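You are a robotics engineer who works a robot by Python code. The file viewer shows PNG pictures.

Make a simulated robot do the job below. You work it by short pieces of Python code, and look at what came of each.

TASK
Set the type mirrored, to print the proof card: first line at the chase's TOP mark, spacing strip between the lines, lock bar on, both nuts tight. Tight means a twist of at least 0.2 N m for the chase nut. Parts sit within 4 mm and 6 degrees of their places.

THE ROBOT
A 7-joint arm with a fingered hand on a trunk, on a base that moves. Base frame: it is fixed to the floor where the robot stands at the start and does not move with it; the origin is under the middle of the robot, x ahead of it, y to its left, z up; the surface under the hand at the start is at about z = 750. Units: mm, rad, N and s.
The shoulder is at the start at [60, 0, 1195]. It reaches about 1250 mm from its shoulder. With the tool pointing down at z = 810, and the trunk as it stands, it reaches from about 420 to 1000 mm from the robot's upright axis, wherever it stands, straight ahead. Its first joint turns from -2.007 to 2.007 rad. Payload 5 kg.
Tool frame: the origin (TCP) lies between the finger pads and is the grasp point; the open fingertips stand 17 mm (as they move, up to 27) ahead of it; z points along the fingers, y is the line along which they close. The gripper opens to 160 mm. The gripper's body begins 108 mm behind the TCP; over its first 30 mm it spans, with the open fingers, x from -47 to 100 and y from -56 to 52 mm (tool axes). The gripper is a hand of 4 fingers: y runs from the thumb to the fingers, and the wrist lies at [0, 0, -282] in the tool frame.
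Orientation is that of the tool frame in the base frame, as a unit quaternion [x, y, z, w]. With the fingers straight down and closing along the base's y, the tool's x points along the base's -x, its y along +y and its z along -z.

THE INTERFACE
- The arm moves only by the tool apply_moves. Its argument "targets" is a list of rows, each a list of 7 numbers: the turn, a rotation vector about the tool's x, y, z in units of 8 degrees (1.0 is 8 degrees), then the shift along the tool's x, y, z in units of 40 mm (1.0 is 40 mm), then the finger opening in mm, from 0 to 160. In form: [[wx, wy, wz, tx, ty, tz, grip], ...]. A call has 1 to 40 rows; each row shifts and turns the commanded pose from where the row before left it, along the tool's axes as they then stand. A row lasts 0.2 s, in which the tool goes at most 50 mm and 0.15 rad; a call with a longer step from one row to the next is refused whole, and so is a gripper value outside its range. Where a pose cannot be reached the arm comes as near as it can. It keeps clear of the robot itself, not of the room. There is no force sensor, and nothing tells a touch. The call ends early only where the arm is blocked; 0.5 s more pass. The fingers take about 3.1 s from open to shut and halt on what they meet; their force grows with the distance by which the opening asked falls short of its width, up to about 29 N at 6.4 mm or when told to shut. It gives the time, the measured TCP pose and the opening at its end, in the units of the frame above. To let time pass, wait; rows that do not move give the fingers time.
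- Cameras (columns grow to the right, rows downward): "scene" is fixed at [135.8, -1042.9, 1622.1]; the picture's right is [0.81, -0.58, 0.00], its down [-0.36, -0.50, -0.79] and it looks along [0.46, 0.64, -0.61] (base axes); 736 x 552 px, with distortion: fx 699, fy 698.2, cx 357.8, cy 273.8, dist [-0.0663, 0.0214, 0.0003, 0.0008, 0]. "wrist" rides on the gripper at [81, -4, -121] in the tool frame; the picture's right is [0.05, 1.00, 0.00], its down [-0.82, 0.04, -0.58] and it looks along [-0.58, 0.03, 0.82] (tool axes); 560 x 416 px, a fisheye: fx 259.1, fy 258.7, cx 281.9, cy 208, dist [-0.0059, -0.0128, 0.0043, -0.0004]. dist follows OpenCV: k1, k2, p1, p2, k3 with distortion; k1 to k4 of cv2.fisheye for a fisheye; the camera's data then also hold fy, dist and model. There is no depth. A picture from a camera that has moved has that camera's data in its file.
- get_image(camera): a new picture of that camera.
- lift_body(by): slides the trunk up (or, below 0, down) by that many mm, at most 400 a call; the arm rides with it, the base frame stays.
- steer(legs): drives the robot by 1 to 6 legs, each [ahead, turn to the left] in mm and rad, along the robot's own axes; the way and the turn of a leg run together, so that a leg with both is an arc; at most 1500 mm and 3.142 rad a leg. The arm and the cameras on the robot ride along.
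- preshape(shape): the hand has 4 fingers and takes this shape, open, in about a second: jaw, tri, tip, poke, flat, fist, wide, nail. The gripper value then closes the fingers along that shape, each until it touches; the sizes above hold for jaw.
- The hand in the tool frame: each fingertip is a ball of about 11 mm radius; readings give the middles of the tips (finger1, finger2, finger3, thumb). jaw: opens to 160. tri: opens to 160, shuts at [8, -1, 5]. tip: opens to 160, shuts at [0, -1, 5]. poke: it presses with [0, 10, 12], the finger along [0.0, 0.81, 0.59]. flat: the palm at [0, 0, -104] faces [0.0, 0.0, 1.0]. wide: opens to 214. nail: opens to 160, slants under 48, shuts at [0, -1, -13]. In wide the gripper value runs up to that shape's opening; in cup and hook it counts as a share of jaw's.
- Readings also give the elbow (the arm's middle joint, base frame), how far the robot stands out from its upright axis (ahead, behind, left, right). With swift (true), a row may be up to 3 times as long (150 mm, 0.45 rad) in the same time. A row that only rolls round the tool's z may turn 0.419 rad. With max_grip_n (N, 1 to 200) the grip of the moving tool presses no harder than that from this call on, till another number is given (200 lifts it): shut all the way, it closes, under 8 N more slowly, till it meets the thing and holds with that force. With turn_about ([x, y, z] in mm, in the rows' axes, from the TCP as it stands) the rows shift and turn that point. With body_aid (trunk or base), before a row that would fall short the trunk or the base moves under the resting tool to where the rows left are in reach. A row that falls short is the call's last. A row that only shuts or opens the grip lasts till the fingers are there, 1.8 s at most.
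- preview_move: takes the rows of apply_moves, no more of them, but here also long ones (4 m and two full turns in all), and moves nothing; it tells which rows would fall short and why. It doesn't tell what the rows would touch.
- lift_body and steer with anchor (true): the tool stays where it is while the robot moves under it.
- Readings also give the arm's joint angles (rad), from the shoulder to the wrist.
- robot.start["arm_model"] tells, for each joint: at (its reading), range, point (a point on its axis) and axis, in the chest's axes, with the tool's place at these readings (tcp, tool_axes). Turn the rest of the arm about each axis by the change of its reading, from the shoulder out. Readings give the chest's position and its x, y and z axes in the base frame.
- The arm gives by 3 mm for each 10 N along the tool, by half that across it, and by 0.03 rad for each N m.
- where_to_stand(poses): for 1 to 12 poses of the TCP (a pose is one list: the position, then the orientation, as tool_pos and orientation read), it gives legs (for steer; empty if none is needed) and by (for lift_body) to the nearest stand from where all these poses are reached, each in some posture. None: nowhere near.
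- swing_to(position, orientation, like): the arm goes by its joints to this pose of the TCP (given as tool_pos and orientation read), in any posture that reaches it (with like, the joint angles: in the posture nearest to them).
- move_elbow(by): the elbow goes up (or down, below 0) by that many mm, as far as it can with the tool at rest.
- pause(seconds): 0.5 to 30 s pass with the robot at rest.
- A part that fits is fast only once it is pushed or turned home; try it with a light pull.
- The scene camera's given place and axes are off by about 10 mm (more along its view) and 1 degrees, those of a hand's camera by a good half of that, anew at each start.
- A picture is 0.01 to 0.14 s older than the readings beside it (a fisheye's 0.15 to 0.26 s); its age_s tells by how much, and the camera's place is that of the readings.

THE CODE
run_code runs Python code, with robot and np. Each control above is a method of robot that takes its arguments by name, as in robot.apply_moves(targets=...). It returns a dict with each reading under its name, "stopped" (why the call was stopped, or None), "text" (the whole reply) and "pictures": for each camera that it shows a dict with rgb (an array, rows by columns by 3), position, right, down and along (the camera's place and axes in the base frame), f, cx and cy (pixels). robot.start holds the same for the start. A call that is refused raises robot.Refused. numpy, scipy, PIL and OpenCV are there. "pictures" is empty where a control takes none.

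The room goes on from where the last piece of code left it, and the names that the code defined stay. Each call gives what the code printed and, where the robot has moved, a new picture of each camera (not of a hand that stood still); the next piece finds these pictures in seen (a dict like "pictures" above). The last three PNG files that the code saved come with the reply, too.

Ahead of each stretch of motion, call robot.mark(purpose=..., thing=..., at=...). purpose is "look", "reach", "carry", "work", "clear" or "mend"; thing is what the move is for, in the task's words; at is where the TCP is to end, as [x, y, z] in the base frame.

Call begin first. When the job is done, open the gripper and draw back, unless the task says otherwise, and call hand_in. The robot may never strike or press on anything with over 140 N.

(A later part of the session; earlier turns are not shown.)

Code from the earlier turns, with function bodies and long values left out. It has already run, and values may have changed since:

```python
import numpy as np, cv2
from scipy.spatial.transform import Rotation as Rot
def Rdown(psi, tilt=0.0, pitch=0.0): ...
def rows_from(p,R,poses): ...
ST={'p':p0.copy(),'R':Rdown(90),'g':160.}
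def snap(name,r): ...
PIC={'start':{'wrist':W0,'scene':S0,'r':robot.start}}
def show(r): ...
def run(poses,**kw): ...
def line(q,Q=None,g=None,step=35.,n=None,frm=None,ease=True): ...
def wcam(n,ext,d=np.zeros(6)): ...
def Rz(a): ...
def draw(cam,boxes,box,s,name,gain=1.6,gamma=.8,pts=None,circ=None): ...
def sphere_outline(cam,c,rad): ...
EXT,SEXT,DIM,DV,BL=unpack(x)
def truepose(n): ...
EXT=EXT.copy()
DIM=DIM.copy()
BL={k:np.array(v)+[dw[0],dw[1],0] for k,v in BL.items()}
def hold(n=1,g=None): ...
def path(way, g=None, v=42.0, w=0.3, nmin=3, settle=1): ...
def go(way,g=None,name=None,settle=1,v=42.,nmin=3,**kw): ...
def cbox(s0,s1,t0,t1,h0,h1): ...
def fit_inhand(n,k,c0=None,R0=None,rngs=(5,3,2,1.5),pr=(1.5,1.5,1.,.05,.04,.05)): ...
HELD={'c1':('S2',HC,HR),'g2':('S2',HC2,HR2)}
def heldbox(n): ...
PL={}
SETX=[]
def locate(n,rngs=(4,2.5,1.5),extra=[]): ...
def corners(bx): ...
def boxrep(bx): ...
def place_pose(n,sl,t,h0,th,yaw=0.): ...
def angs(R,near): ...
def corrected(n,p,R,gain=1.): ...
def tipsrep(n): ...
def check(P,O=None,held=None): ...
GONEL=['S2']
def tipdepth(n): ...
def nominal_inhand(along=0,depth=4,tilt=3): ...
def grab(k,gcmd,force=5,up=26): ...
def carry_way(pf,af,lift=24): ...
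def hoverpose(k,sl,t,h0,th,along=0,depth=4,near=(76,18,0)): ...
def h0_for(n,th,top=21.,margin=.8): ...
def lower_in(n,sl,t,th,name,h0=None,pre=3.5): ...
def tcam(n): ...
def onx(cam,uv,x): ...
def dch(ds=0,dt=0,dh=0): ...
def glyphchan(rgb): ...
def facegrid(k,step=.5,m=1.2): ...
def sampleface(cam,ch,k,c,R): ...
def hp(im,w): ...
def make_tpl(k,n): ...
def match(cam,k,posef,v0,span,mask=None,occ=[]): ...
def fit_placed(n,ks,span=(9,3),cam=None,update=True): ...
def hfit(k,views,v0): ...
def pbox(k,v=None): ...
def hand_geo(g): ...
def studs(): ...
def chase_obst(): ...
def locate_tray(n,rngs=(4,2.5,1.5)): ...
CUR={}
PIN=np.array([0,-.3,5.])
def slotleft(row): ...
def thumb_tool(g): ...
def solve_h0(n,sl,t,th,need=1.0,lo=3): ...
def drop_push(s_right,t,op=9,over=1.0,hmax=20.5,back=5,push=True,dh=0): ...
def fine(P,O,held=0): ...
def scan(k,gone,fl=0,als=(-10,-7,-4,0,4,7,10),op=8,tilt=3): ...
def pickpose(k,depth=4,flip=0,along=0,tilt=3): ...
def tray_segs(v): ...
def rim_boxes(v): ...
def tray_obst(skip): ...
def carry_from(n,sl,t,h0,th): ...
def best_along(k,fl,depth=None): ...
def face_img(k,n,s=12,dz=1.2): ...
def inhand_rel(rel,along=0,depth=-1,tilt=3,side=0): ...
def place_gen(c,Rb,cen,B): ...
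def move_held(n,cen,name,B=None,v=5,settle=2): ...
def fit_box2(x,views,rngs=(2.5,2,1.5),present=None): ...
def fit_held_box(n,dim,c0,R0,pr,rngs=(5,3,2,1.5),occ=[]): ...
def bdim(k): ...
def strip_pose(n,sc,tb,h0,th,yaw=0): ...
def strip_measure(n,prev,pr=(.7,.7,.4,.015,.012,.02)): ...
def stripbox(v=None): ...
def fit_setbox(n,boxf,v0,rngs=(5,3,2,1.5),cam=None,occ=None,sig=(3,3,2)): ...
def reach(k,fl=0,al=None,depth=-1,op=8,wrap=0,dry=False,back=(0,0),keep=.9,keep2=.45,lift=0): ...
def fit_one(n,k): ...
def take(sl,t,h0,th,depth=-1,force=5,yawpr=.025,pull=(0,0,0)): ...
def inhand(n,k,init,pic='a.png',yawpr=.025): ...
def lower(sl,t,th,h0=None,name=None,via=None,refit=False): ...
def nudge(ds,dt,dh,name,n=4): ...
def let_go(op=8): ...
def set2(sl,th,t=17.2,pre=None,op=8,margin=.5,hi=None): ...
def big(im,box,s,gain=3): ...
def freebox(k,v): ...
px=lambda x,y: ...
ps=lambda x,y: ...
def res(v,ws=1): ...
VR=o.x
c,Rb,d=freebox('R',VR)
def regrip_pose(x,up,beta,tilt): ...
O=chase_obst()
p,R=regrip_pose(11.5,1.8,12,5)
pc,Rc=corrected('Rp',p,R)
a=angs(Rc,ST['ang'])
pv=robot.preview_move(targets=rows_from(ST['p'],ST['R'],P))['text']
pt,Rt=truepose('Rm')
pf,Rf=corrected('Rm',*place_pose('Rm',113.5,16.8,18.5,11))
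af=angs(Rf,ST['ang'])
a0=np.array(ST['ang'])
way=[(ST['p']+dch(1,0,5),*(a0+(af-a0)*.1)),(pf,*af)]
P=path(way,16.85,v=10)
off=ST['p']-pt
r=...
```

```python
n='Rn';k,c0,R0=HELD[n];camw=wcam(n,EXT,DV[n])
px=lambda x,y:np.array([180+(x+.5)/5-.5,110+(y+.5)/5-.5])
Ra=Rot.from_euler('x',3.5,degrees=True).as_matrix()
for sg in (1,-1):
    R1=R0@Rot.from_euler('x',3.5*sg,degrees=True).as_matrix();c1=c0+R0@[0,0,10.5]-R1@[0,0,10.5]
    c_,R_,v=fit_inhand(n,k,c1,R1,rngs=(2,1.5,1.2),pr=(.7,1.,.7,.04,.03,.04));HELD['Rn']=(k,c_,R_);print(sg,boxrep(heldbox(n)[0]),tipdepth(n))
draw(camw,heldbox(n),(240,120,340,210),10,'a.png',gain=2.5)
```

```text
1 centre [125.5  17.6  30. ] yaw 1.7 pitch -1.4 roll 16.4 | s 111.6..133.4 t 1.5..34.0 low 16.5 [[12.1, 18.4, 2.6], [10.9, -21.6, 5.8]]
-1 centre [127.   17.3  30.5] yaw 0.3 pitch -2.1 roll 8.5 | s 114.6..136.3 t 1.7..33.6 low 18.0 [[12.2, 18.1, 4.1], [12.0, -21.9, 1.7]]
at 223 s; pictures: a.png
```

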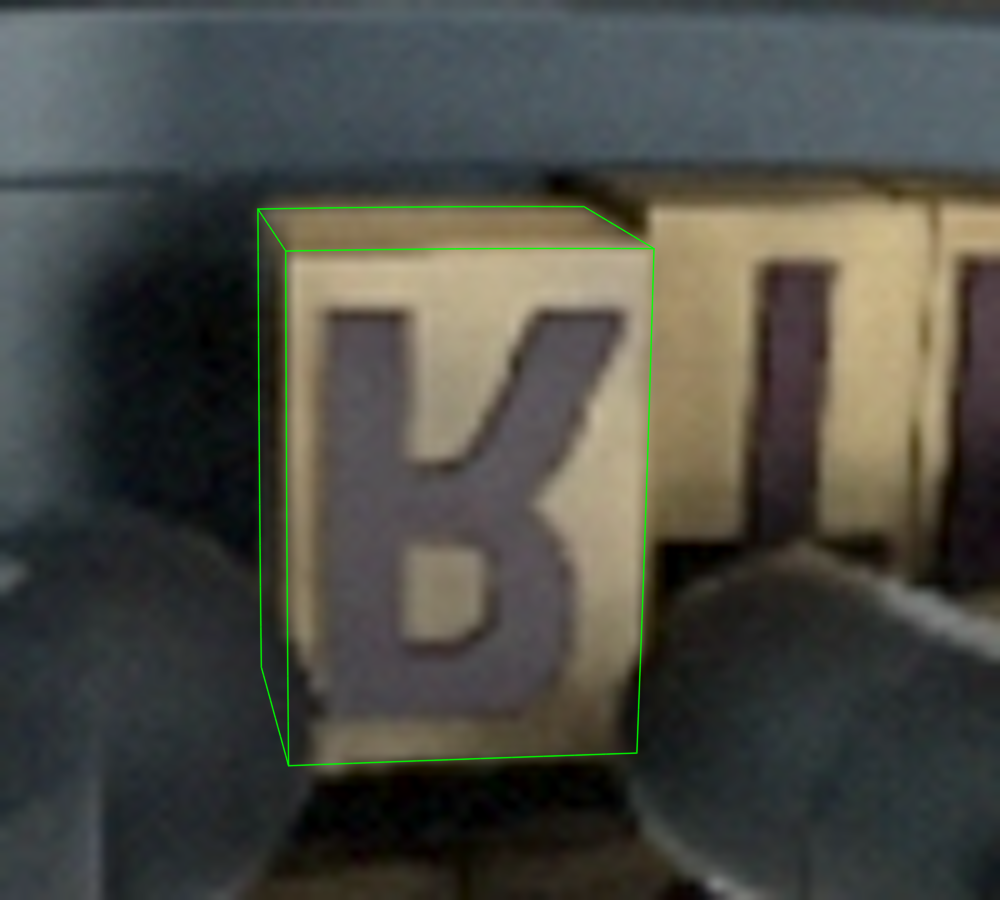

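```python
def set2(sl,th,t=17.2,pre=None,op=8,margin=.5,hi=None,auto=True,name=None):
    n=CUR['last'];k=HELD[n][0];h0=solve_h0(n,sl,t,th)+margin;C0=corners(heldbox(n)[0]);cur=C0[:4,0].min()
    p,R=corrected(n,*place_pose(n,sl,t,h0,th));a=angs(R,ST['ang']);pre=max(0,min(cur,slotleft(2)+2.5)-sl) if pre is None else pre
    way=[(p+dch(pre,0,0),*a),(p,*a)] if pre>1 else [(p,*a)]
    if hi: way=[(p+dch(pre,0,hi-h0),*a)]+way
    n2=name or k+'d';r=go(way,name=n2,v=5);HELD[n2]=HELD[n];CUR['last']=n2
    inhand(n2,k,HELD[n][1:],pic='b.png');C=corners(heldbox(n2)[0]);dv=np.degrees(Rot.from_matrix(HELD[n][2].T@HELD[n2][2]).magnitude())
    print('h0',h0,'turned in pinch',round(dv,1))
    if auto and r['grip_width']>bdim(k)[1]-4 and dv<4 and C[:,2].min()<h0+2.2 and 0<C[:4,1].min() and C[:4,1].max()<34.6: let_go(op);return True
    return False
print(set2(110.3,12,t=16.9,name='Re'))
```

```text
t 224.6 pos [ 701.  -455.6  796.7] err [-0.  -0.3 -1.5] rerr [ 0.02 -0.08 -0.01] psi 74.1 g 20.1 stop None 
 tips [[30.1, 94.7, 5.0], [0.1, 18.5, 6.1], [-29.8, 93.8, 5.0], [-0.2, -21.5, 3.2]] q [1.063, 1.466, 0.97, 0.944, -0.764, 1.431, -1.679]
Re dev [-0.4  0.9  0.4] [-4.5  1.1 -1.5] DV [ 1.5 -1.9 -0.3] true-cmd [-0.6 -3.1 -1.4] tips [[11.8, 18.2, 3.3], [11.2, -21.9, 4.2]]
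   centre [122.2  16.9  23.9] yaw 0.7 pitch 0.6 roll 16.7 | s 108.5..129.8 t 0.7..32.7 low 10.5
   {'T:x0': 3.6, 'F:T': 6.0, 'T:H1': 9.1, 'T:S1': 9.3}
h0 11.5 turned in pinch 4.9
False
at 225 s; pictures: scene, wrist, b.png
```

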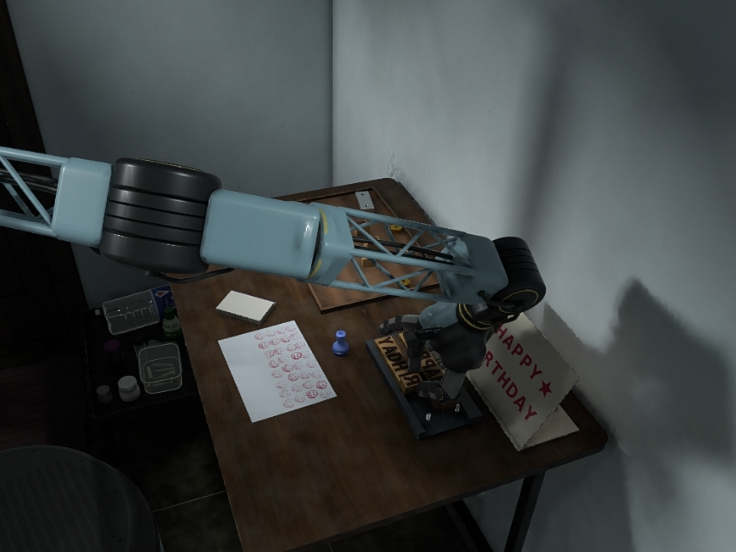

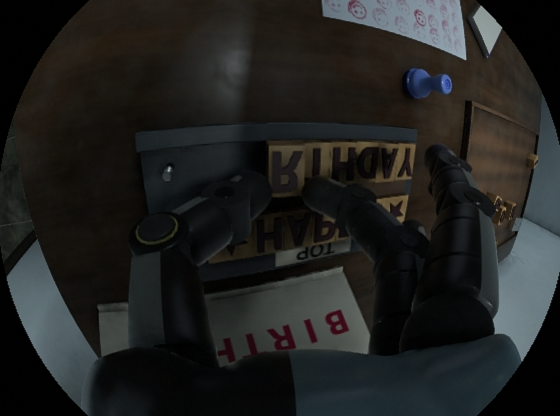

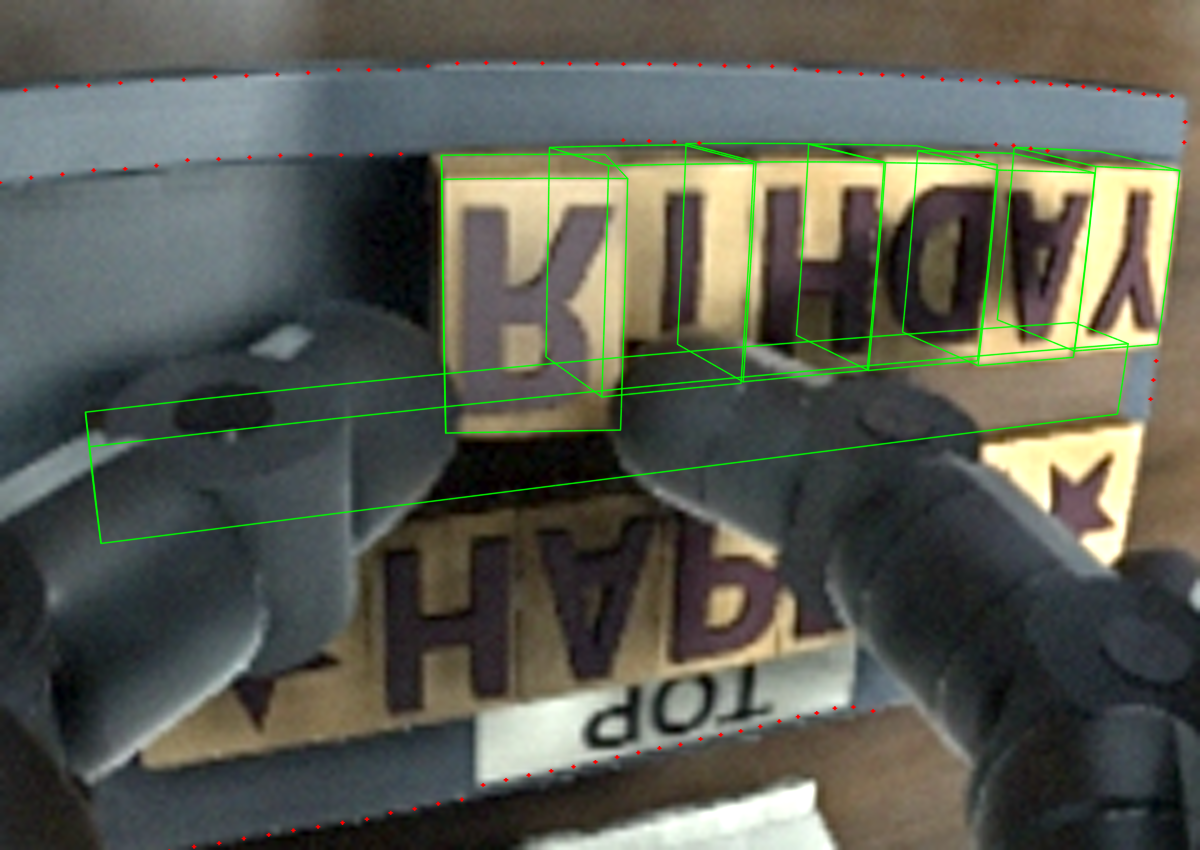

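```python
HELD['Re']=HELD['Rn'];print(boxrep(heldbox('Re')[0]))
P=line(ST['p']+dch(0,0,-2.3),n=2);r=run(P);snap('Rf',r);show(r);HELD['Rf']=HELD['Rn'];CUR['last']='Rf';locate('Rf');print(boxrep(heldbox('Rf')[0]))
if r['grip_width']>18: let_go()
```

```text
centre [123.2  16.5  24.1] yaw -0.1 pitch -0.2 roll 11.9 | s 110.3..131.8 t 0.7..32.4 low 11.5
t 225.3 pos [ 700.2 -456.3  794.9] err [-0.8 -1.  -1. ] rerr [ 0.02 -0.08 -0.01] psi 74.1 g 21.0 stop None 
 tips [[30.1, 94.7, 5.0], [0.1, 18.5, 6.1], [-29.8, 93.8, 5.0], [0.7, -21.1, 3.1]] q [1.061, 1.468, 0.97, 0.941, -0.766, 1.431, -1.681]
centre [123.2  16.4  23.8] yaw -0.1 pitch -0.1 roll 11.9 | s 110.3..131.7 t 0.6..32.3 low 11.3
  R s 111.2..133.0 t 17.5 yaw 0.6  ncc 0.93 seen 1.00
  T s 88.5..110.4 t 17.7 yaw -0.3  ncc 0.94 seen 0.82
  H2 s 66.6..88.4 t 17.6 yaw -2.8  ncc 0.78 seen 0.78
  D s 44.6..66.4 t 17.3 yaw 5.0  ncc 0.77 seen 0.99
  A2 s 22.0..43.9 t 18.2 yaw 0.6  ncc 0.83 seen 1.00
  Y2 s 0.3..22.2 t 16.9 yaw -0.1  ncc 0.87 seen 1.00
at 227 s; pictures: scene, wrist, a.png
```

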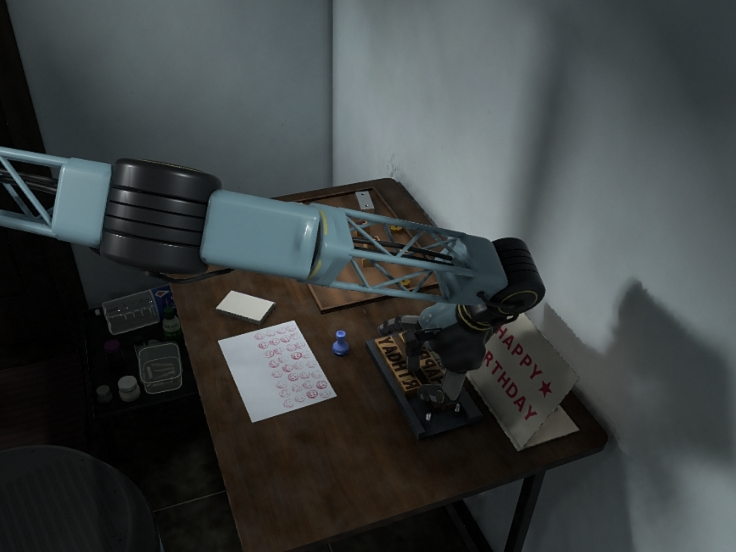

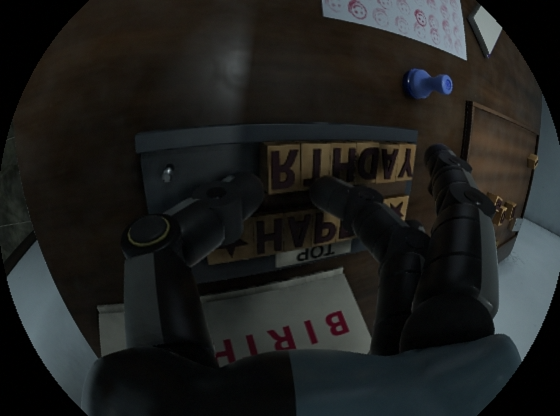

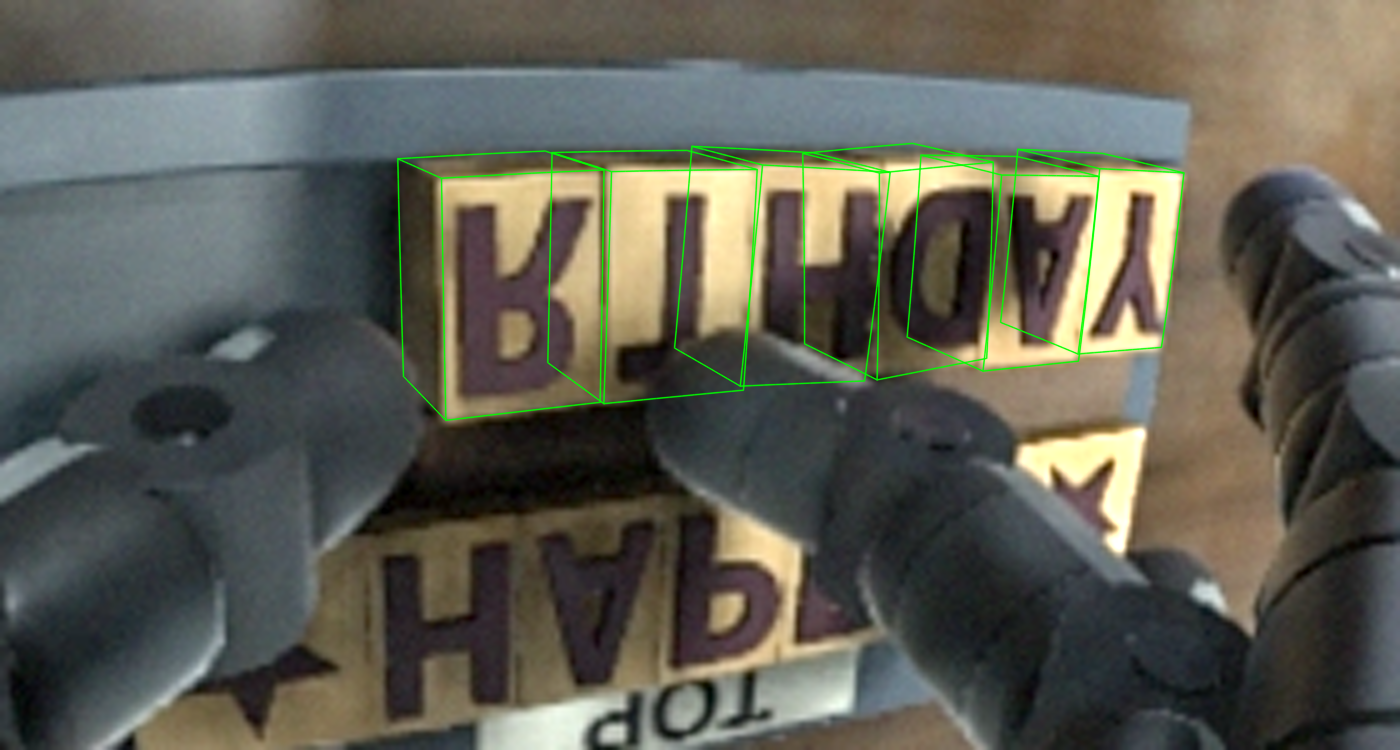

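```python
for k,s in (('Y2',11.3),('A2',33.2),('D',55.3),('H2',77.4),('T',99.5)): PL[k]=np.array([s,PL[k][1],0])
reach('I',fl=1,al=3,dry=True)
# B: front-back pinch in the tray
Ot=tray_obst(GONEL+['B','I']);b=BL['B']
for psi0,nm in ((b[2]+180,'thumb at glyph top'),(b[2],'finger at glyph top')):
  for side in (-8,-6,-4,0,4):
    for pitch in (0,):
        Q=Rdown(psi0,3,pitch);p=np.array([b[0],b[1],DIM[4]+1.5])+Rz(b[2])@[0,side,0]-Q@PIN
        print(nm,side,fine([(p,Q,31.75+6),(p,Q,30)],Ot))
```

```text
I along 3 psi 9 rows 20 {'stamp': 54, 'card': 90, 'wall': 149} {'rim0': 48, 'rim2': 53, 'B': 53, 'stamp': 54, 'bar': 55} | {'T:rim2': 27.6, 'F:rim1': 28.7, 'T:rim1': 44.4, 'F:N': 72.4} | {'T:R': 20.9, 'T:T': 21.5, 'T:H2': 23.7, 'T:D': 23.7}
every row is in reach
fingertips at the last pose, as now bent (base frame): [[918.0, 174.0, 780.0], [852.0, 134.0, 776.0], [926.0, 114.0, 780.0], [802.0, 126.0, 776.0]]
thumb at glyph top -8 {'T:O': -5.6, 'T:N': 42.7, 'F:nut0': 50.3, 'T:E': 51.6}
thumb at glyph top -6 {'T:O': -6.0, 'T:N': 42.3, 'F:nut0': 51.7, 'F:O': 52.8}
thumb at glyph top -4 {'T:O': -6.4, 'T:N': 41.9, 'F:O': 52.8, 'F:nut0': 53.1}
thumb at glyph top 0 {'T:O': -5.8, 'T:N': 41.1, 'F:O': 52.8, 'F:nut0': 55.9}
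thumb at glyph top 4 {'T:O': -3.5, 'T:N': 40.3, 'F:O': 53.1, 'F:nut0': 58.9}
finger at glyph top -8 {'F:O': -1.3, 'F:N': 47.3, 'T:nut0': 48.4, 'T:O': 51.9}
finger at glyph top -6 {'F:O': -1.7, 'F:N': 46.9, 'T:nut0': 49.7, 'T:O': 51.8}
finger at glyph top -4 {'F:O': -2.1, 'F:N': 46.4, 'T:nut0': 51.0, 'T:O': 51.7}
finger at glyph top 0 {'F:O': -1.6, 'F:N': 45.5, 'T:O': 51.8, 'T:nut0': 53.8}
finger at glyph top 4 {'F:O': 0.5, 'F:N': 44.6, 'T:O': 52.1, 'T:nut0': 56.7}
at 227 s; pictures: scene, wrist
```

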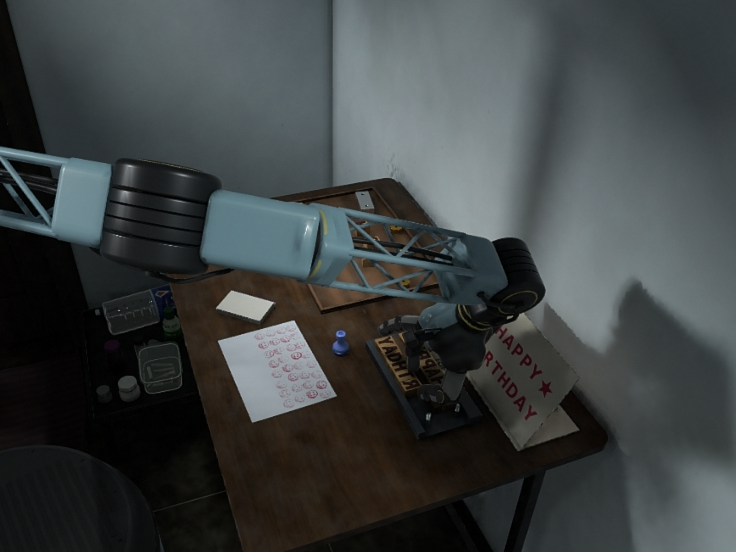

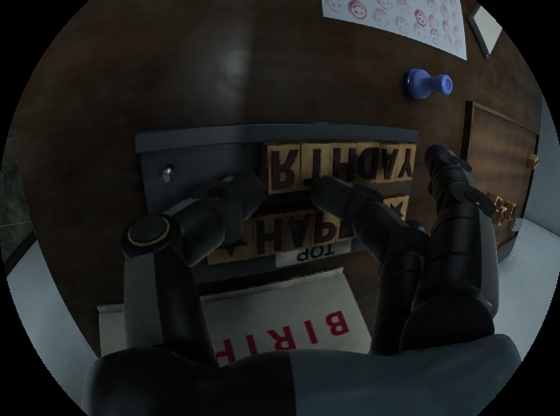

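```python
def rel_inhand(rel,al,up=1.5,tilt=3,beta=0):
    Rrel=Rot.from_euler('y',beta,degrees=True).as_matrix()@Rdown(rel,tilt);R0=Rrel.T
    return PIN+R0@[-al,0,-up-10.5],R0
SETX0=list(SETX);SETX[0]=(SETX[0][0]+[0,0,.85],SETX[0][1],SETX[0][2]+[0,0,1.7]);print(len(SETX))
PL['I']=np.array([144.,17.2,0])
for rel in (-90,90):
  for al in (7,9,11):
    for beta in (0,10,20):
        HELD['tmp']=('B',*rel_inhand(rel,al,1.5,3,beta));out=[]
        for th in (0,5,8,11,14):
            h=solve_h0('tmp',155.,17.2,th);out.append((th,None if h is None else float(h)))
        print(rel,al,beta,out)
PL.pop('I')
for al in (0,4):
    HELD['tmp']=('I',*rel_inhand(90,al,1.,3,0));print('I',al,[(th,float(solve_h0('tmp',132.6,17.2,th))) for th in (8,10,11,12,14)])
```

```text
1
-90 7 0 [(0, 18.5), (5, 17.5), (8, 18.5), (11, 19.0), (14, 20.0)]
-90 7 10 [(0, 22.5), (5, 24.0), (8, 24.5), (11, 25.5), (14, 26.5)]
-90 7 20 [(0, 21.0), (5, 22.5), (8, 23.5), (11, 24.5), (14, 25.0)]
-90 9 0 [(0, 18.5), (5, 15.5), (8, 16.0), (11, 17.0), (14, 18.0)]
-90 9 10 [(0, 19.0), (5, 15.5), (8, 16.0), (11, 17.0), (14, 18.0)]
-90 9 20 [(0, 21.0), (5, 22.5), (8, 23.5), (11, 24.5), (14, 25.0)]
-90 11 0 [(0, 18.5), (5, 15.0), (8, 13.0), (11, 12.0), (14, 13.0)]
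-90 11 10 [(0, 19.0), (5, 15.5), (8, 13.5), (11, 11.5), (14, 12.5)]
-90 11 20 [(0, 19.0), (5, 15.5), (8, 13.5), (11, 11.5), (14, 12.5)]
90 7 0 [(0, 20.5), (5, 22.0), (8, 22.5), (11, 23.5), (14, 25.0)]
90 7 10 [(0, 25.5), (5, 27.5), (8, 28.5), (11, 29.5), (14, None)]
90 7 20 [(0, 25.0), (5, 27.0), (8, 28.0), (11, 29.0), (14, None)]
90 9 0 [(0, 19.0), (5, 20.5), (8, 21.5), (11, 22.5), (14, 23.5)]
90 9 10 [(0, 19.0), (5, 20.5), (8, 21.5), (11, 22.5), (14, 23.5)]
90 9 20 [(0, 24.0), (5, 26.0), (8, 27.0), (11, 28.0), (14, 29.5)]
90 11 0 [(0, 17.0), (5, 18.5), (8, 19.5), (11, 20.5), (14, 21.5)]
90 11 10 [(0, 17.0), (5, 18.5), (8, 19.5), (11, 20.5), (14, 21.5)]
90 11 20 [(0, 23.5), (5, 25.5), (8, 26.5), (11, 27.5), (14, 28.5)]
I 0 [(8, 12.0), (10, 11.0), (11, 12.0), (12, 13.0), (14, 15.0)]
I 4 [(8, 12.0), (10, 10.5), (11, 11.0), (12, 12.0), (14, 14.0)]
at 227 s; pictures: none, as the robot has not moved
```

```python
ok=reach('I',fl=1,al=-4);print(ok)
if ok: print(take(slotleft(2)+3.5,16.4,20.5,10))
```

```text
I along -4 psi 9 rows 20 {'stamp': 54, 'card': 89, 'wall': 149} {'rim0': 48, 'B': 51, 'stamp': 54, 'rim2': 54, 'bar': 54} | {'T:rim2': 29.9, 'F:rim1': 34.7, 'T:rim1': 50.7, 'F:N': 68.1} | {'T:R': 21.0, 'T:T': 21.5, 'T:x0': 22.6, 'T:H2': 23.7}
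t 231.4 pos [827.4 123.6 778.6] err [-1.9 -0.5 -2.6] rerr [ 0.11 -0.08 -0.18] psi 8.4 g 29.8 stop None 
 tips [[29.6, 124.8, -15.7], [-1.1, 25.1, 5.7], [-29.8, 119.0, -9.9], [-0.5, -27.9, 3.9]] q [0.183, 1.136, 0.546, 1.457, -0.789, 0.717, 0.539]
refit [ 0.   0.  -0.1]
pts 100 DV [-1.  -1.7 -0.1] true-want [-0.6  0.3 -1. ] tips in block [[4.6, 24.9, 0.5], [4.2, -28.1, -0.5]]
True
rows 20 {'stamp': 45, 'card': 96, 'wall': 151} {'R': 29, 'T': 30, 'H2': 31, 'A2': 32, 'Y2': 32} {'F:R': 10.2, 'T:x0': 10.3, 'T:studB': 10.4, 'F:T': 17.7}
grip 20.4
t 236.8 pos [ 685.1 -477.3  802.1] err [-1.5 -0.3 -1.2] rerr [ 0.2   0.05 -0.06] psi 76.1 g 20.4 stop None 
 tips [[30.1, 100.3, 1.1], [0.2, 19.0, 6.4], [-29.6, 111.2, -4.2], [-0.3, -21.9, 4.9]] q [1.22, 1.36, 0.969, 1.274, -0.888, 1.072, -1.573]
Ic dev [-0.5  0.9 -0.6] [-0.5 -0.1  0.1] DV [ 0.4 -0.3 -0.2] true-cmd [-1.4 -1.8 -0.5] tips [[3.4, 18.9, -1.7], [3.9, -22.0, -2.0]]
   centre [148.5  16.2  33.6] yaw -0.1 pitch -0.0 roll 10.6 | s 135.8..157.3 t 0.3..32.1 low 21.3
   {'T:studB': 8.4, 'F:R': 9.7, 'T:x0': 11.0, 'T:bot': 17.6}
True
at 237 s; pictures: scene, wrist, b.png, a.png
```

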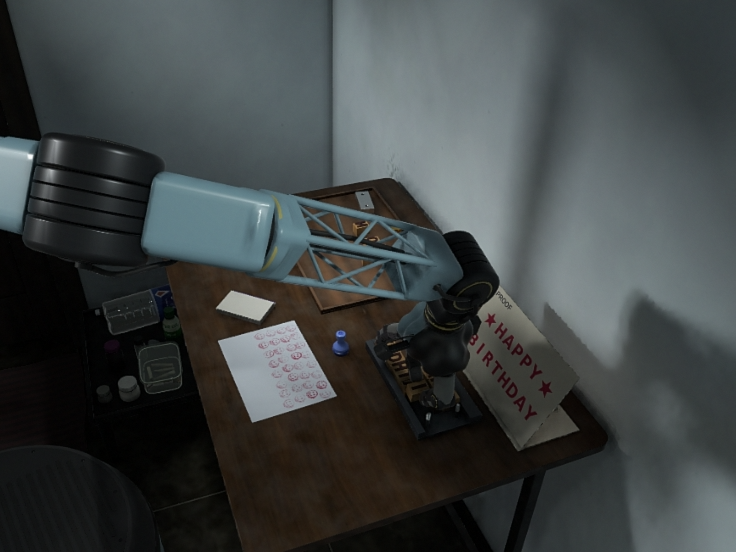

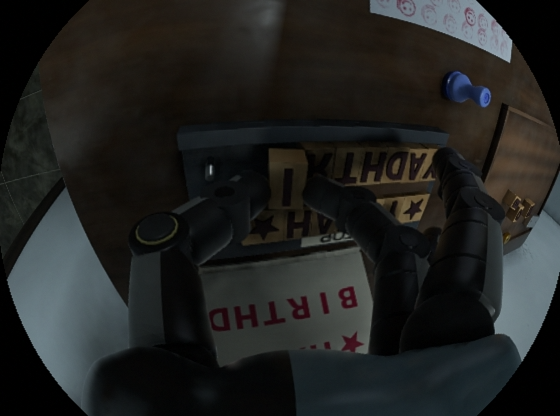

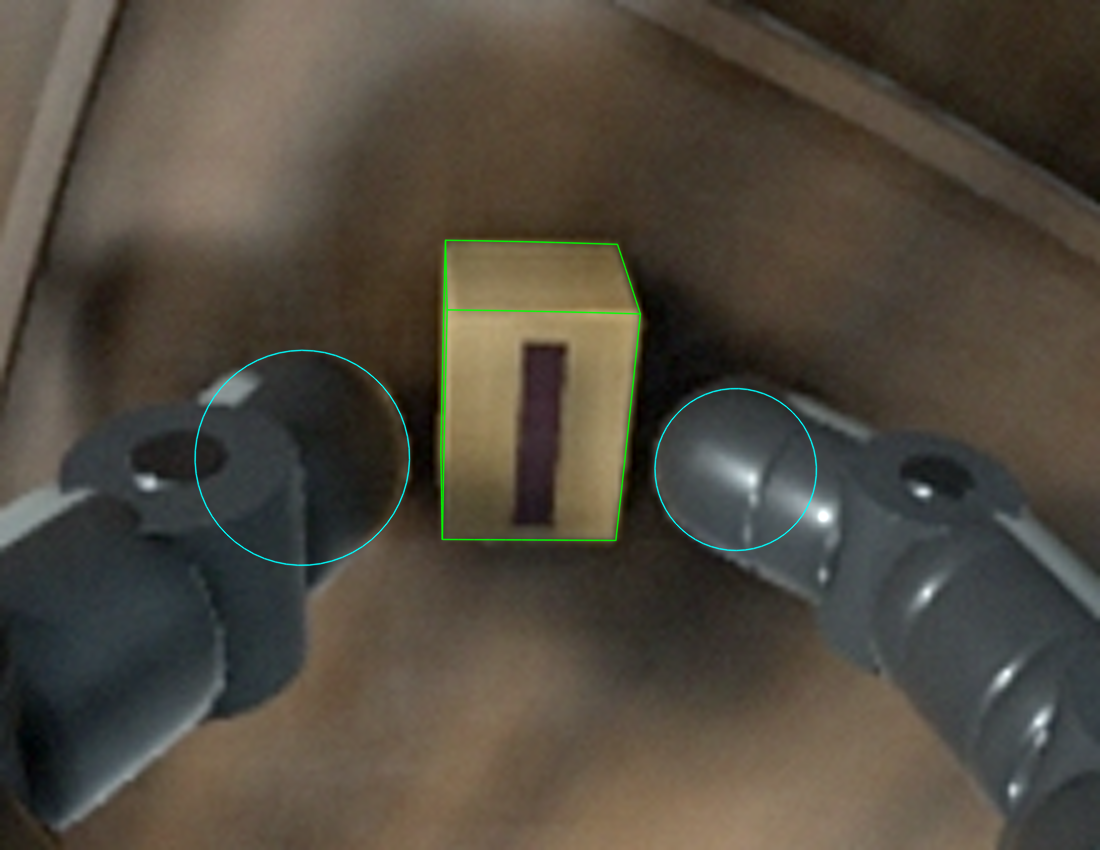

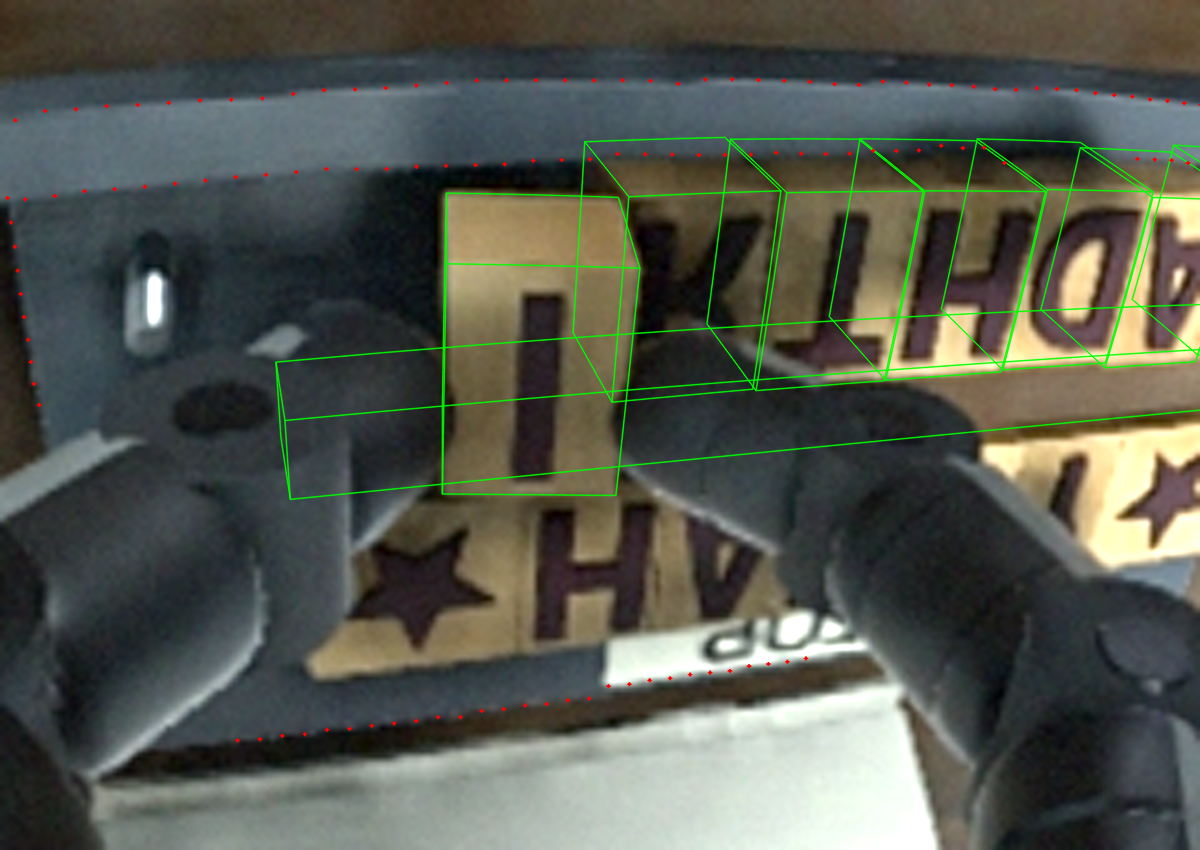

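```python
O=chase_obst()
for th in (8,10,11,12,13):
    for op in (5,8):
        for h0 in np.arange(8,20,.5):
            p,R=place_pose('Ic',132.6,17.4,h0,th);f=fine([(p,R,20),(p,R,22+op)],O)
            if min(f.values())>=.8: print(th,op,h0,f);break
```

```text
8 5 14.0 {'F:R': 1.1, 'T:studB': 4.6, 'T:x0': 6.8, 'F:T': 9.0}
8 8 14.0 {'F:R': 1.1, 'T:studB': 3.3, 'T:x0': 6.6, 'F:T': 8.0}
10 5 13.0 {'F:R': 1.2, 'T:studB': 2.9, 'T:x0': 5.7, 'F:T': 9.5}
10 8 13.0 {'F:R': 1.2, 'T:studB': 1.5, 'T:x0': 5.5, 'F:T': 8.3}
11 5 12.5 {'F:R': 1.2, 'T:studB': 2.0, 'T:x0': 5.1, 'F:T': 9.8}
11 8 13.0 {'T:studB': 1.0, 'F:R': 1.7, 'T:x0': 5.2, 'F:T': 8.7}
12 5 12.0 {'T:studB': 1.0, 'F:R': 1.2, 'T:x0': 4.6, 'F:T': 9.9}
12 8 14.0 {'T:studB': 1.0, 'F:R': 3.2, 'T:x0': 5.7, 'F:T': 9.6}
13 5 13.0 {'T:studB': 1.0, 'F:R': 2.7, 'T:x0': 5.0, 'F:T': 10.6}
13 8 15.0 {'T:studB': 1.1, 'F:R': 4.7, 'T:x0': 6.1, 'F:T': 10.6}
at 237 s; pictures: none, as the robot has not moved
```

```python
print(set2(132.4,11,t=17.1,op=6,margin=-.5))
```

```text
t 238.2 pos [ 687.4 -475.5  792.9] err [-0.9 -1.4 -1.7] rerr [ 0.09 -0.23 -0.15] psi 76.1 g 20.4 stop None 
 tips [[30.1, 100.3, 1.1], [0.2, 19.0, 6.4], [-29.6, 111.2, -4.2], [-0.3, -21.9, 4.9]] q [1.216, 1.372, 0.963, 1.269, -0.887, 1.059, -1.576]
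Id dev [ 0.6 -0.1 -0.4] [1.2 0.7 0.1] DV [-0.2 -1.3 -0.4] true-cmd [-0.7 -3.6 -0.7] tips [[3.9, 18.9, -1.6], [4.5, -22.0, -2.7]]
   centre [146.9  17.6  25. ] yaw 0.0 pitch 0.5 roll 9.7 | s 134.3..155.9 t 1.6..33.4 low 12.7
   {'F:R': 0.9, 'T:studB': 4.1, 'T:x0': 5.0, 'F:x0': 10.2}
h0 12.5 turned in pinch 1.4
  I s 134.1..156.0 t 16.3 yaw 0.5  ncc 0.96 seen 1.00
  R s 110.7..132.5 t 17.2 yaw 0.1  ncc 0.77 seen 0.61
  T s 88.4..110.2 t 17.4 yaw 0.3  ncc 0.90 seen 0.70
  H2 s 66.5..88.4 t 17.1 yaw -1.1  ncc 0.85 seen 0.91
  D s 44.6..66.5 t 17.2 yaw 4.5  ncc 0.83 seen 1.00
  A2 s 22.0..43.8 t 18.1 yaw 0.9  ncc 0.78 seen 1.00
  Y2 s 0.5..22.4 t 16.2 yaw 3.3  ncc 0.94 seen 0.23
True
at 240 s; pictures: scene, wrist, b.png, a.png
```

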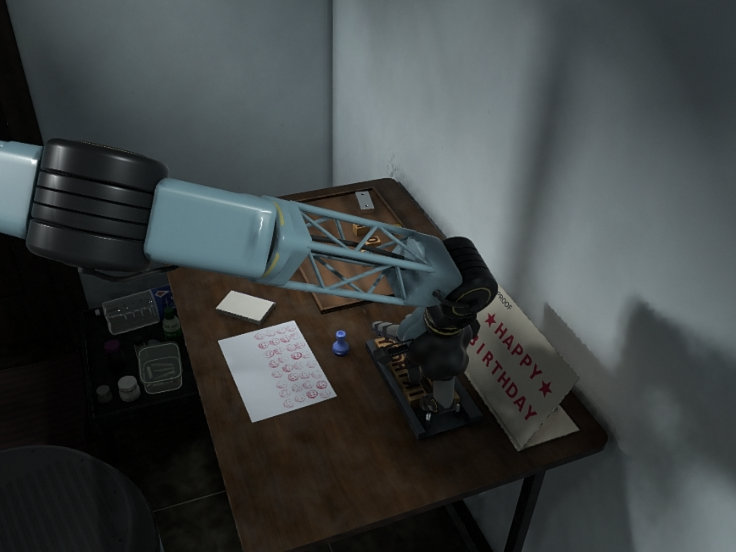

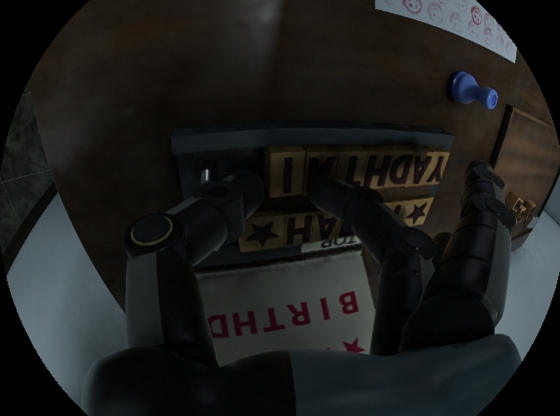

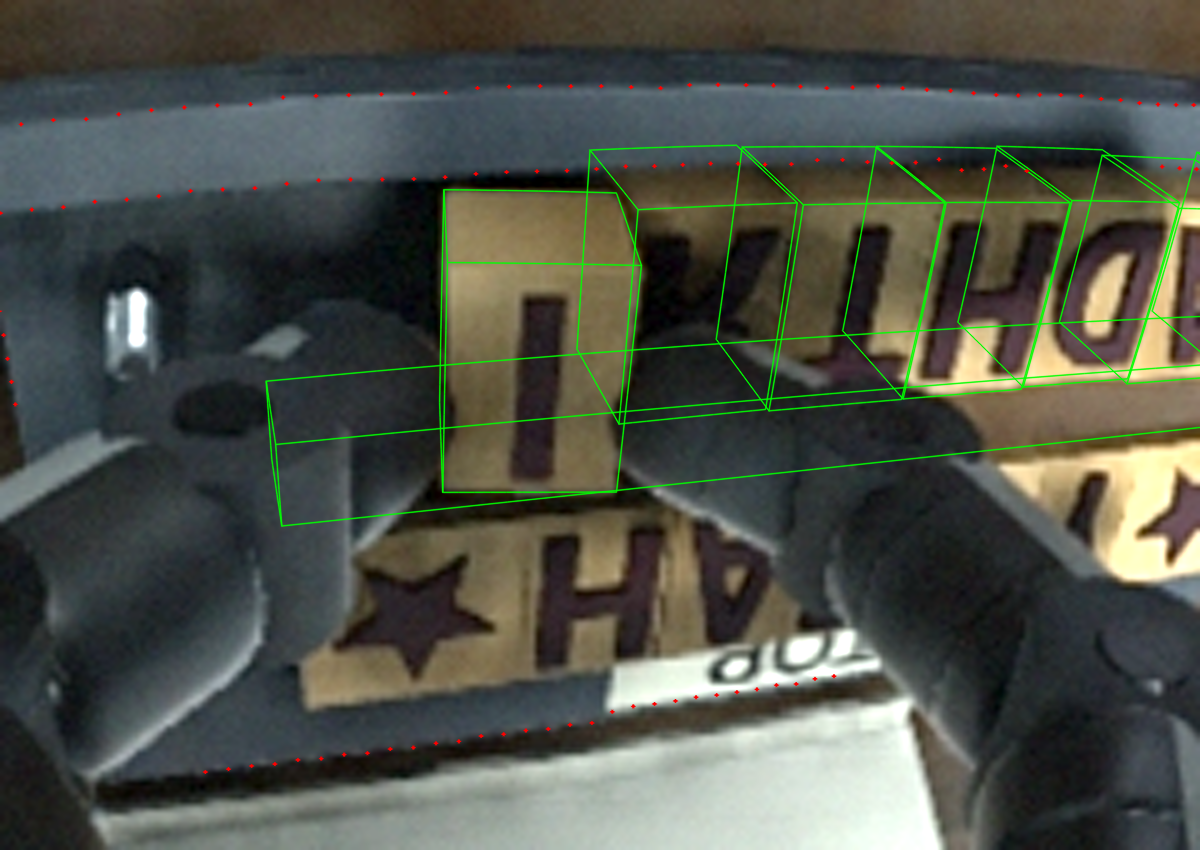

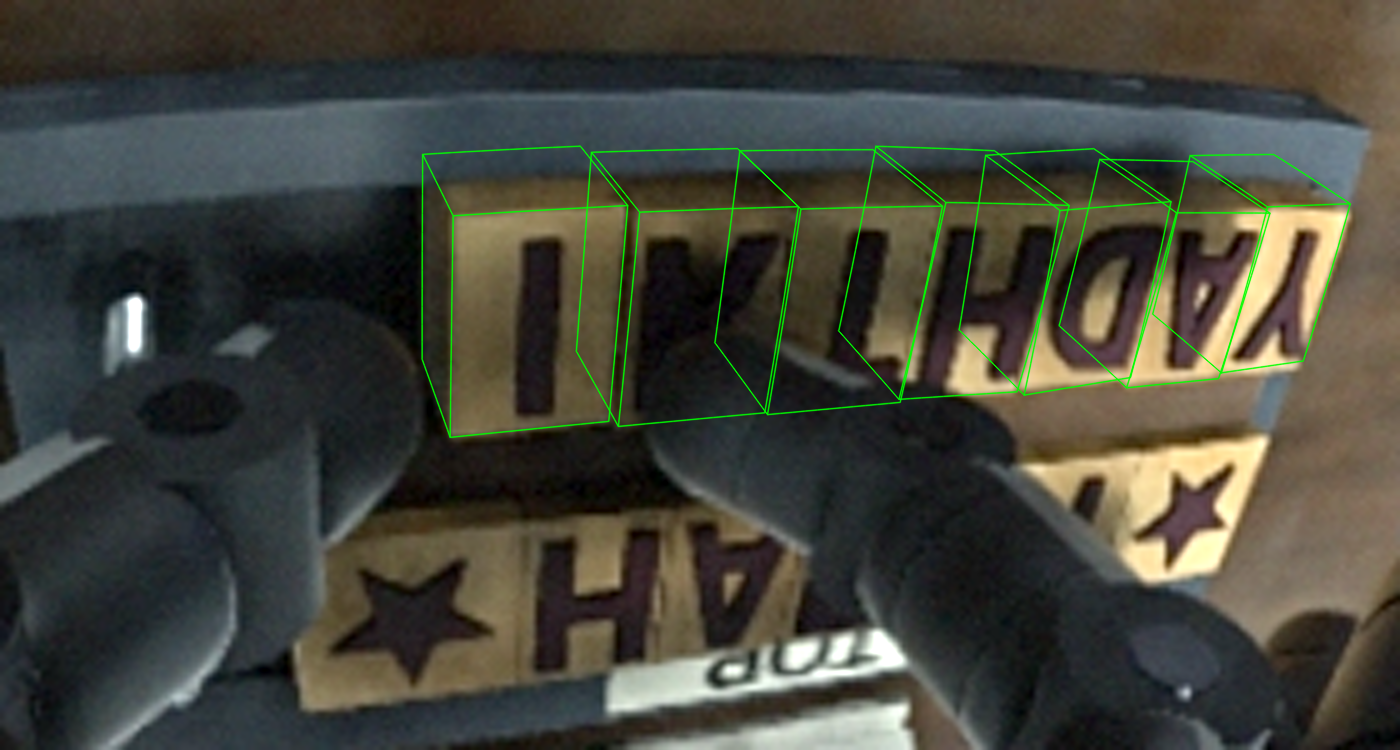

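```python
for k,s in (('Y2',11.3),('A2',33.2),('D',55.3),('H2',77.4),('T',99.4)): PL[k]=np.array([s,17.3,0])
pt,Rt=truepose('Ip');print(tipsrep('Ip'),PIC['Ip']['r']['grip_width']);O=chase_obst()
for ds in (0,-2,-4,-5,-6,-7): print(ds,fine([(pt+dch(ds,0,0),Rt,PIC['Ip']['r']['grip_width'])],O))
```

```text
[[32.0, -9.5, 80.7], [124.5, 21.3, 38.3], [31.6, 50.7, 81.1], [173.9, 20.9, 28.4]] 27.8
0 {'T:studB': 0.8, 'F:R': 1.7, 'T:x0': 4.8, 'T:I': 6.1}
-2 {'F:R': 1.7, 'T:studB': 2.2, 'T:I': 4.2, 'T:x0': 4.8}
-4 {'F:R': 1.7, 'T:I': 2.4, 'T:studB': 3.6, 'T:x0': 4.8}
-5 {'T:I': 1.5, 'F:R': 1.7, 'T:studB': 4.3, 'T:x0': 4.8}
-6 {'T:I': 0.6, 'F:R': 1.7, 'F:T': 4.7, 'T:x0': 4.8}
-7 {'T:I': -0.3, 'F:R': 1.7, 'F:T': 3.8, 'T:x0': 4.8}
at 240 s; pictures: none, as the robot has not moved
```

```python
robot.mark(purpose='work',thing='I type block',at=(ST['p']+dch(-8.6,0,0)).tolist())
P=line(ST['p']+dch(-8.6,0,0),n=4);r=run(P+[P[-1]]);show(r);snap('Iq',r);locate('Iq')
row=[j for j in PL if PL[j][1]<40];fit_placed('Iq',row[::-1],(4.5,3));print(tipsrep('Iq'))
draw(wcam('Iq',EXT,DV['Iq']),[pbox(j) for j in row],(180,110,460,260),5,'a.png',gain=3)
```

```text
t 241.1 pos [ 690.1 -466.8  793.1] err [-0.2 -1.1 -1.5] rerr [ 0.09 -0.23 -0.15] psi 76.1 g 28.5 stop None 
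 tips [[30.1, 124.2, -15.0], [-0.3, 24.1, 6.1], [-29.9, 124.3, -13.8], [-0.5, -27.1, 4.0]] q [1.21, 1.367, 0.96, 1.281, -0.887, 1.051, -1.562]
  I s 132.8..154.6 t 16.7 yaw 1.3  ncc 0.95 seen 1.00
  R s 110.3..132.1 t 17.6 yaw 0.4  ncc 0.74 seen 0.81
  T s 88.2..110.1 t 17.7 yaw 1.2  ncc 0.89 seen 0.61
  H2 s 66.4..88.3 t 17.2 yaw -0.7  ncc 0.84 seen 0.87
  D s 44.6..66.4 t 17.1 yaw 3.8  ncc 0.83 seen 1.00
  A2 s 22.1..43.9 t 18.2 yaw 0.9  ncc 0.83 seen 1.00
  Y2 s 0.4..22.3 t 16.8 yaw 1.1  ncc 0.88 seen 0.60
[[24.1, -8.3, 81.6], [116.6, 22.3, 37.9], [23.7, 51.7, 80.5], [166.9, 22.6, 28.0]]
at 241 s; pictures: scene, wrist, a.png
```

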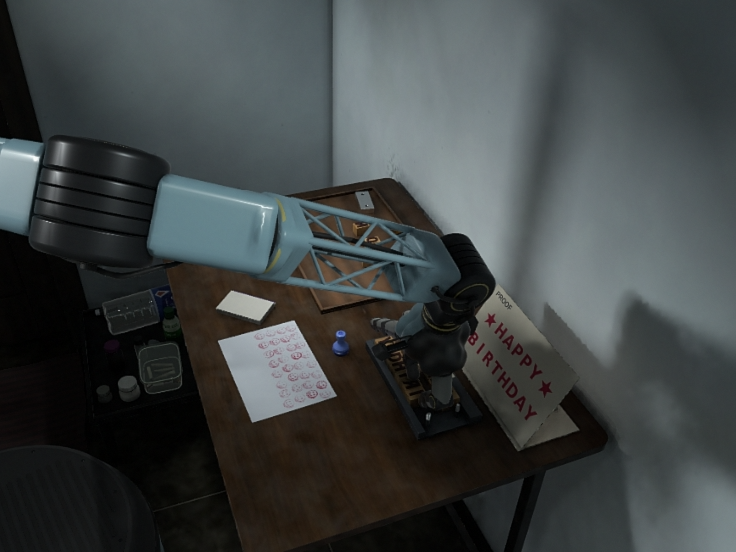

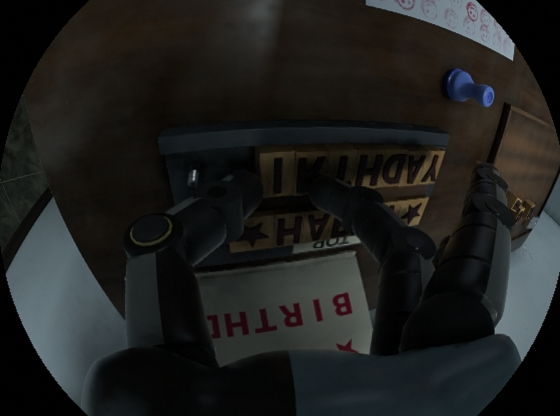

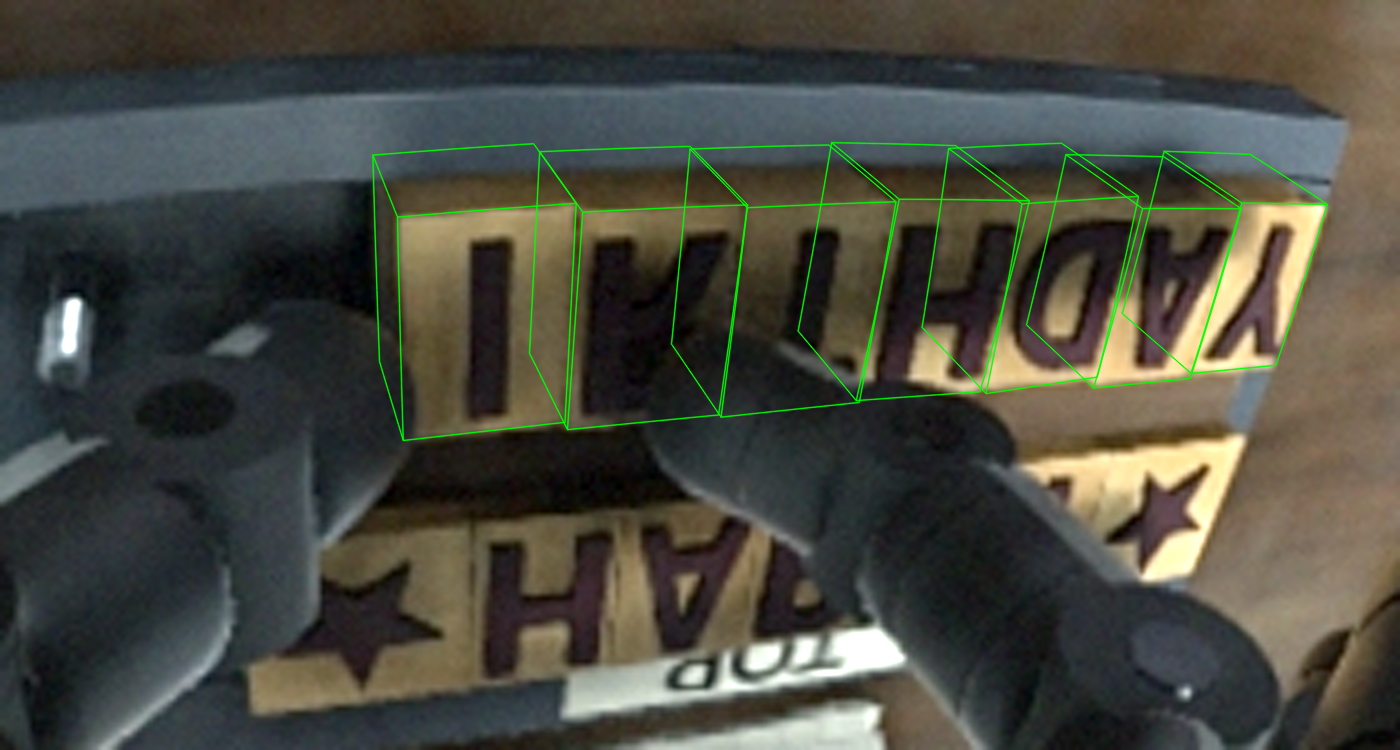

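```python
for k,s in (('Y2',11.3),('A2',33.2),('D',55.3),('H2',77.3),('T',99.3)): PL[k]=np.array([s,17.3,0])
reach('B',fl=1,al=11.5,depth=-2.5,dry=True,back=(2,0))
HELD['tmp']=('B',*rel_inhand(-90,11.5,2,3,0))
for th in (8,9,10,11,12):
    h=solve_h0('tmp',154.5,17.4,th);p,R=place_pose('tmp',154.5,17.4,h,th);print(th,h,fine([(p,R,20),(p,R,29)],chase_obst()),check([(p,R,20)],{'tab':cbox(-200,500,-200,100,-20,-5.7)}),angs(R,(-104,-7,0)).round(1))
```

```text
B along 11.5 psi -30 rows 21 {'stamp': 49, 'wall': 75, 'card': 92} {'nut0': 44, 'rim0': 46, 'E': 53, 'rim3': 65, 'stamp': 68} | {'F:O': 20.9, 'F:E': 26.1, 'T:O': 26.8, 'F:nut0': 41.1} | {'T:I': 9.5, 'T:x0': 12.1, 'F:R': 14.9, 'F:T': 14.9}
every row is in reach
fingertips at the last pose, as now bent (base frame): [[972.0, -134.0, 803.0], [872.0, -110.0, 776.0], [942.0, -186.0, 802.0], [828.0, -85.0, 776.0]]
8 12.5 {'T:I': 1.2, 'F:studB': 2.1, 'T:R': 3.2, 'T:x0': 6.2} {'tab': 29, 'card': 65, 'stamp': 126, 'wall': 160} [-103.8   -5.    -0. ]
9 12.0 {'T:I': 1.4, 'F:studB': 1.9, 'T:R': 3.5, 'T:x0': 6.3} {'tab': 29, 'card': 64, 'stamp': 127, 'wall': 160} [-103.8   -6.     0. ]
10 11.0 {'T:I': 1.0, 'F:studB': 1.7, 'T:R': 3.4, 'T:x0': 6.0} {'tab': 27, 'card': 62, 'stamp': 128, 'wall': 160} [-103.8   -7.     0. ]
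11 10.5 {'T:I': 1.1, 'F:studB': 1.6, 'T:R': 3.7, 'T:x0': 6.1} {'tab': 27, 'card': 61, 'stamp': 130, 'wall': 160} [-103.8   -8.    -0. ]
12 10.0 {'T:I': 1.2, 'F:studB': 1.6, 'T:R': 4.0, 'T:x0': 6.2} {'tab': 26, 'card': 59, 'stamp': 131, 'wall': 160} [-103.8   -9.     0. ]
at 241 s; pictures: scene, wrist
```

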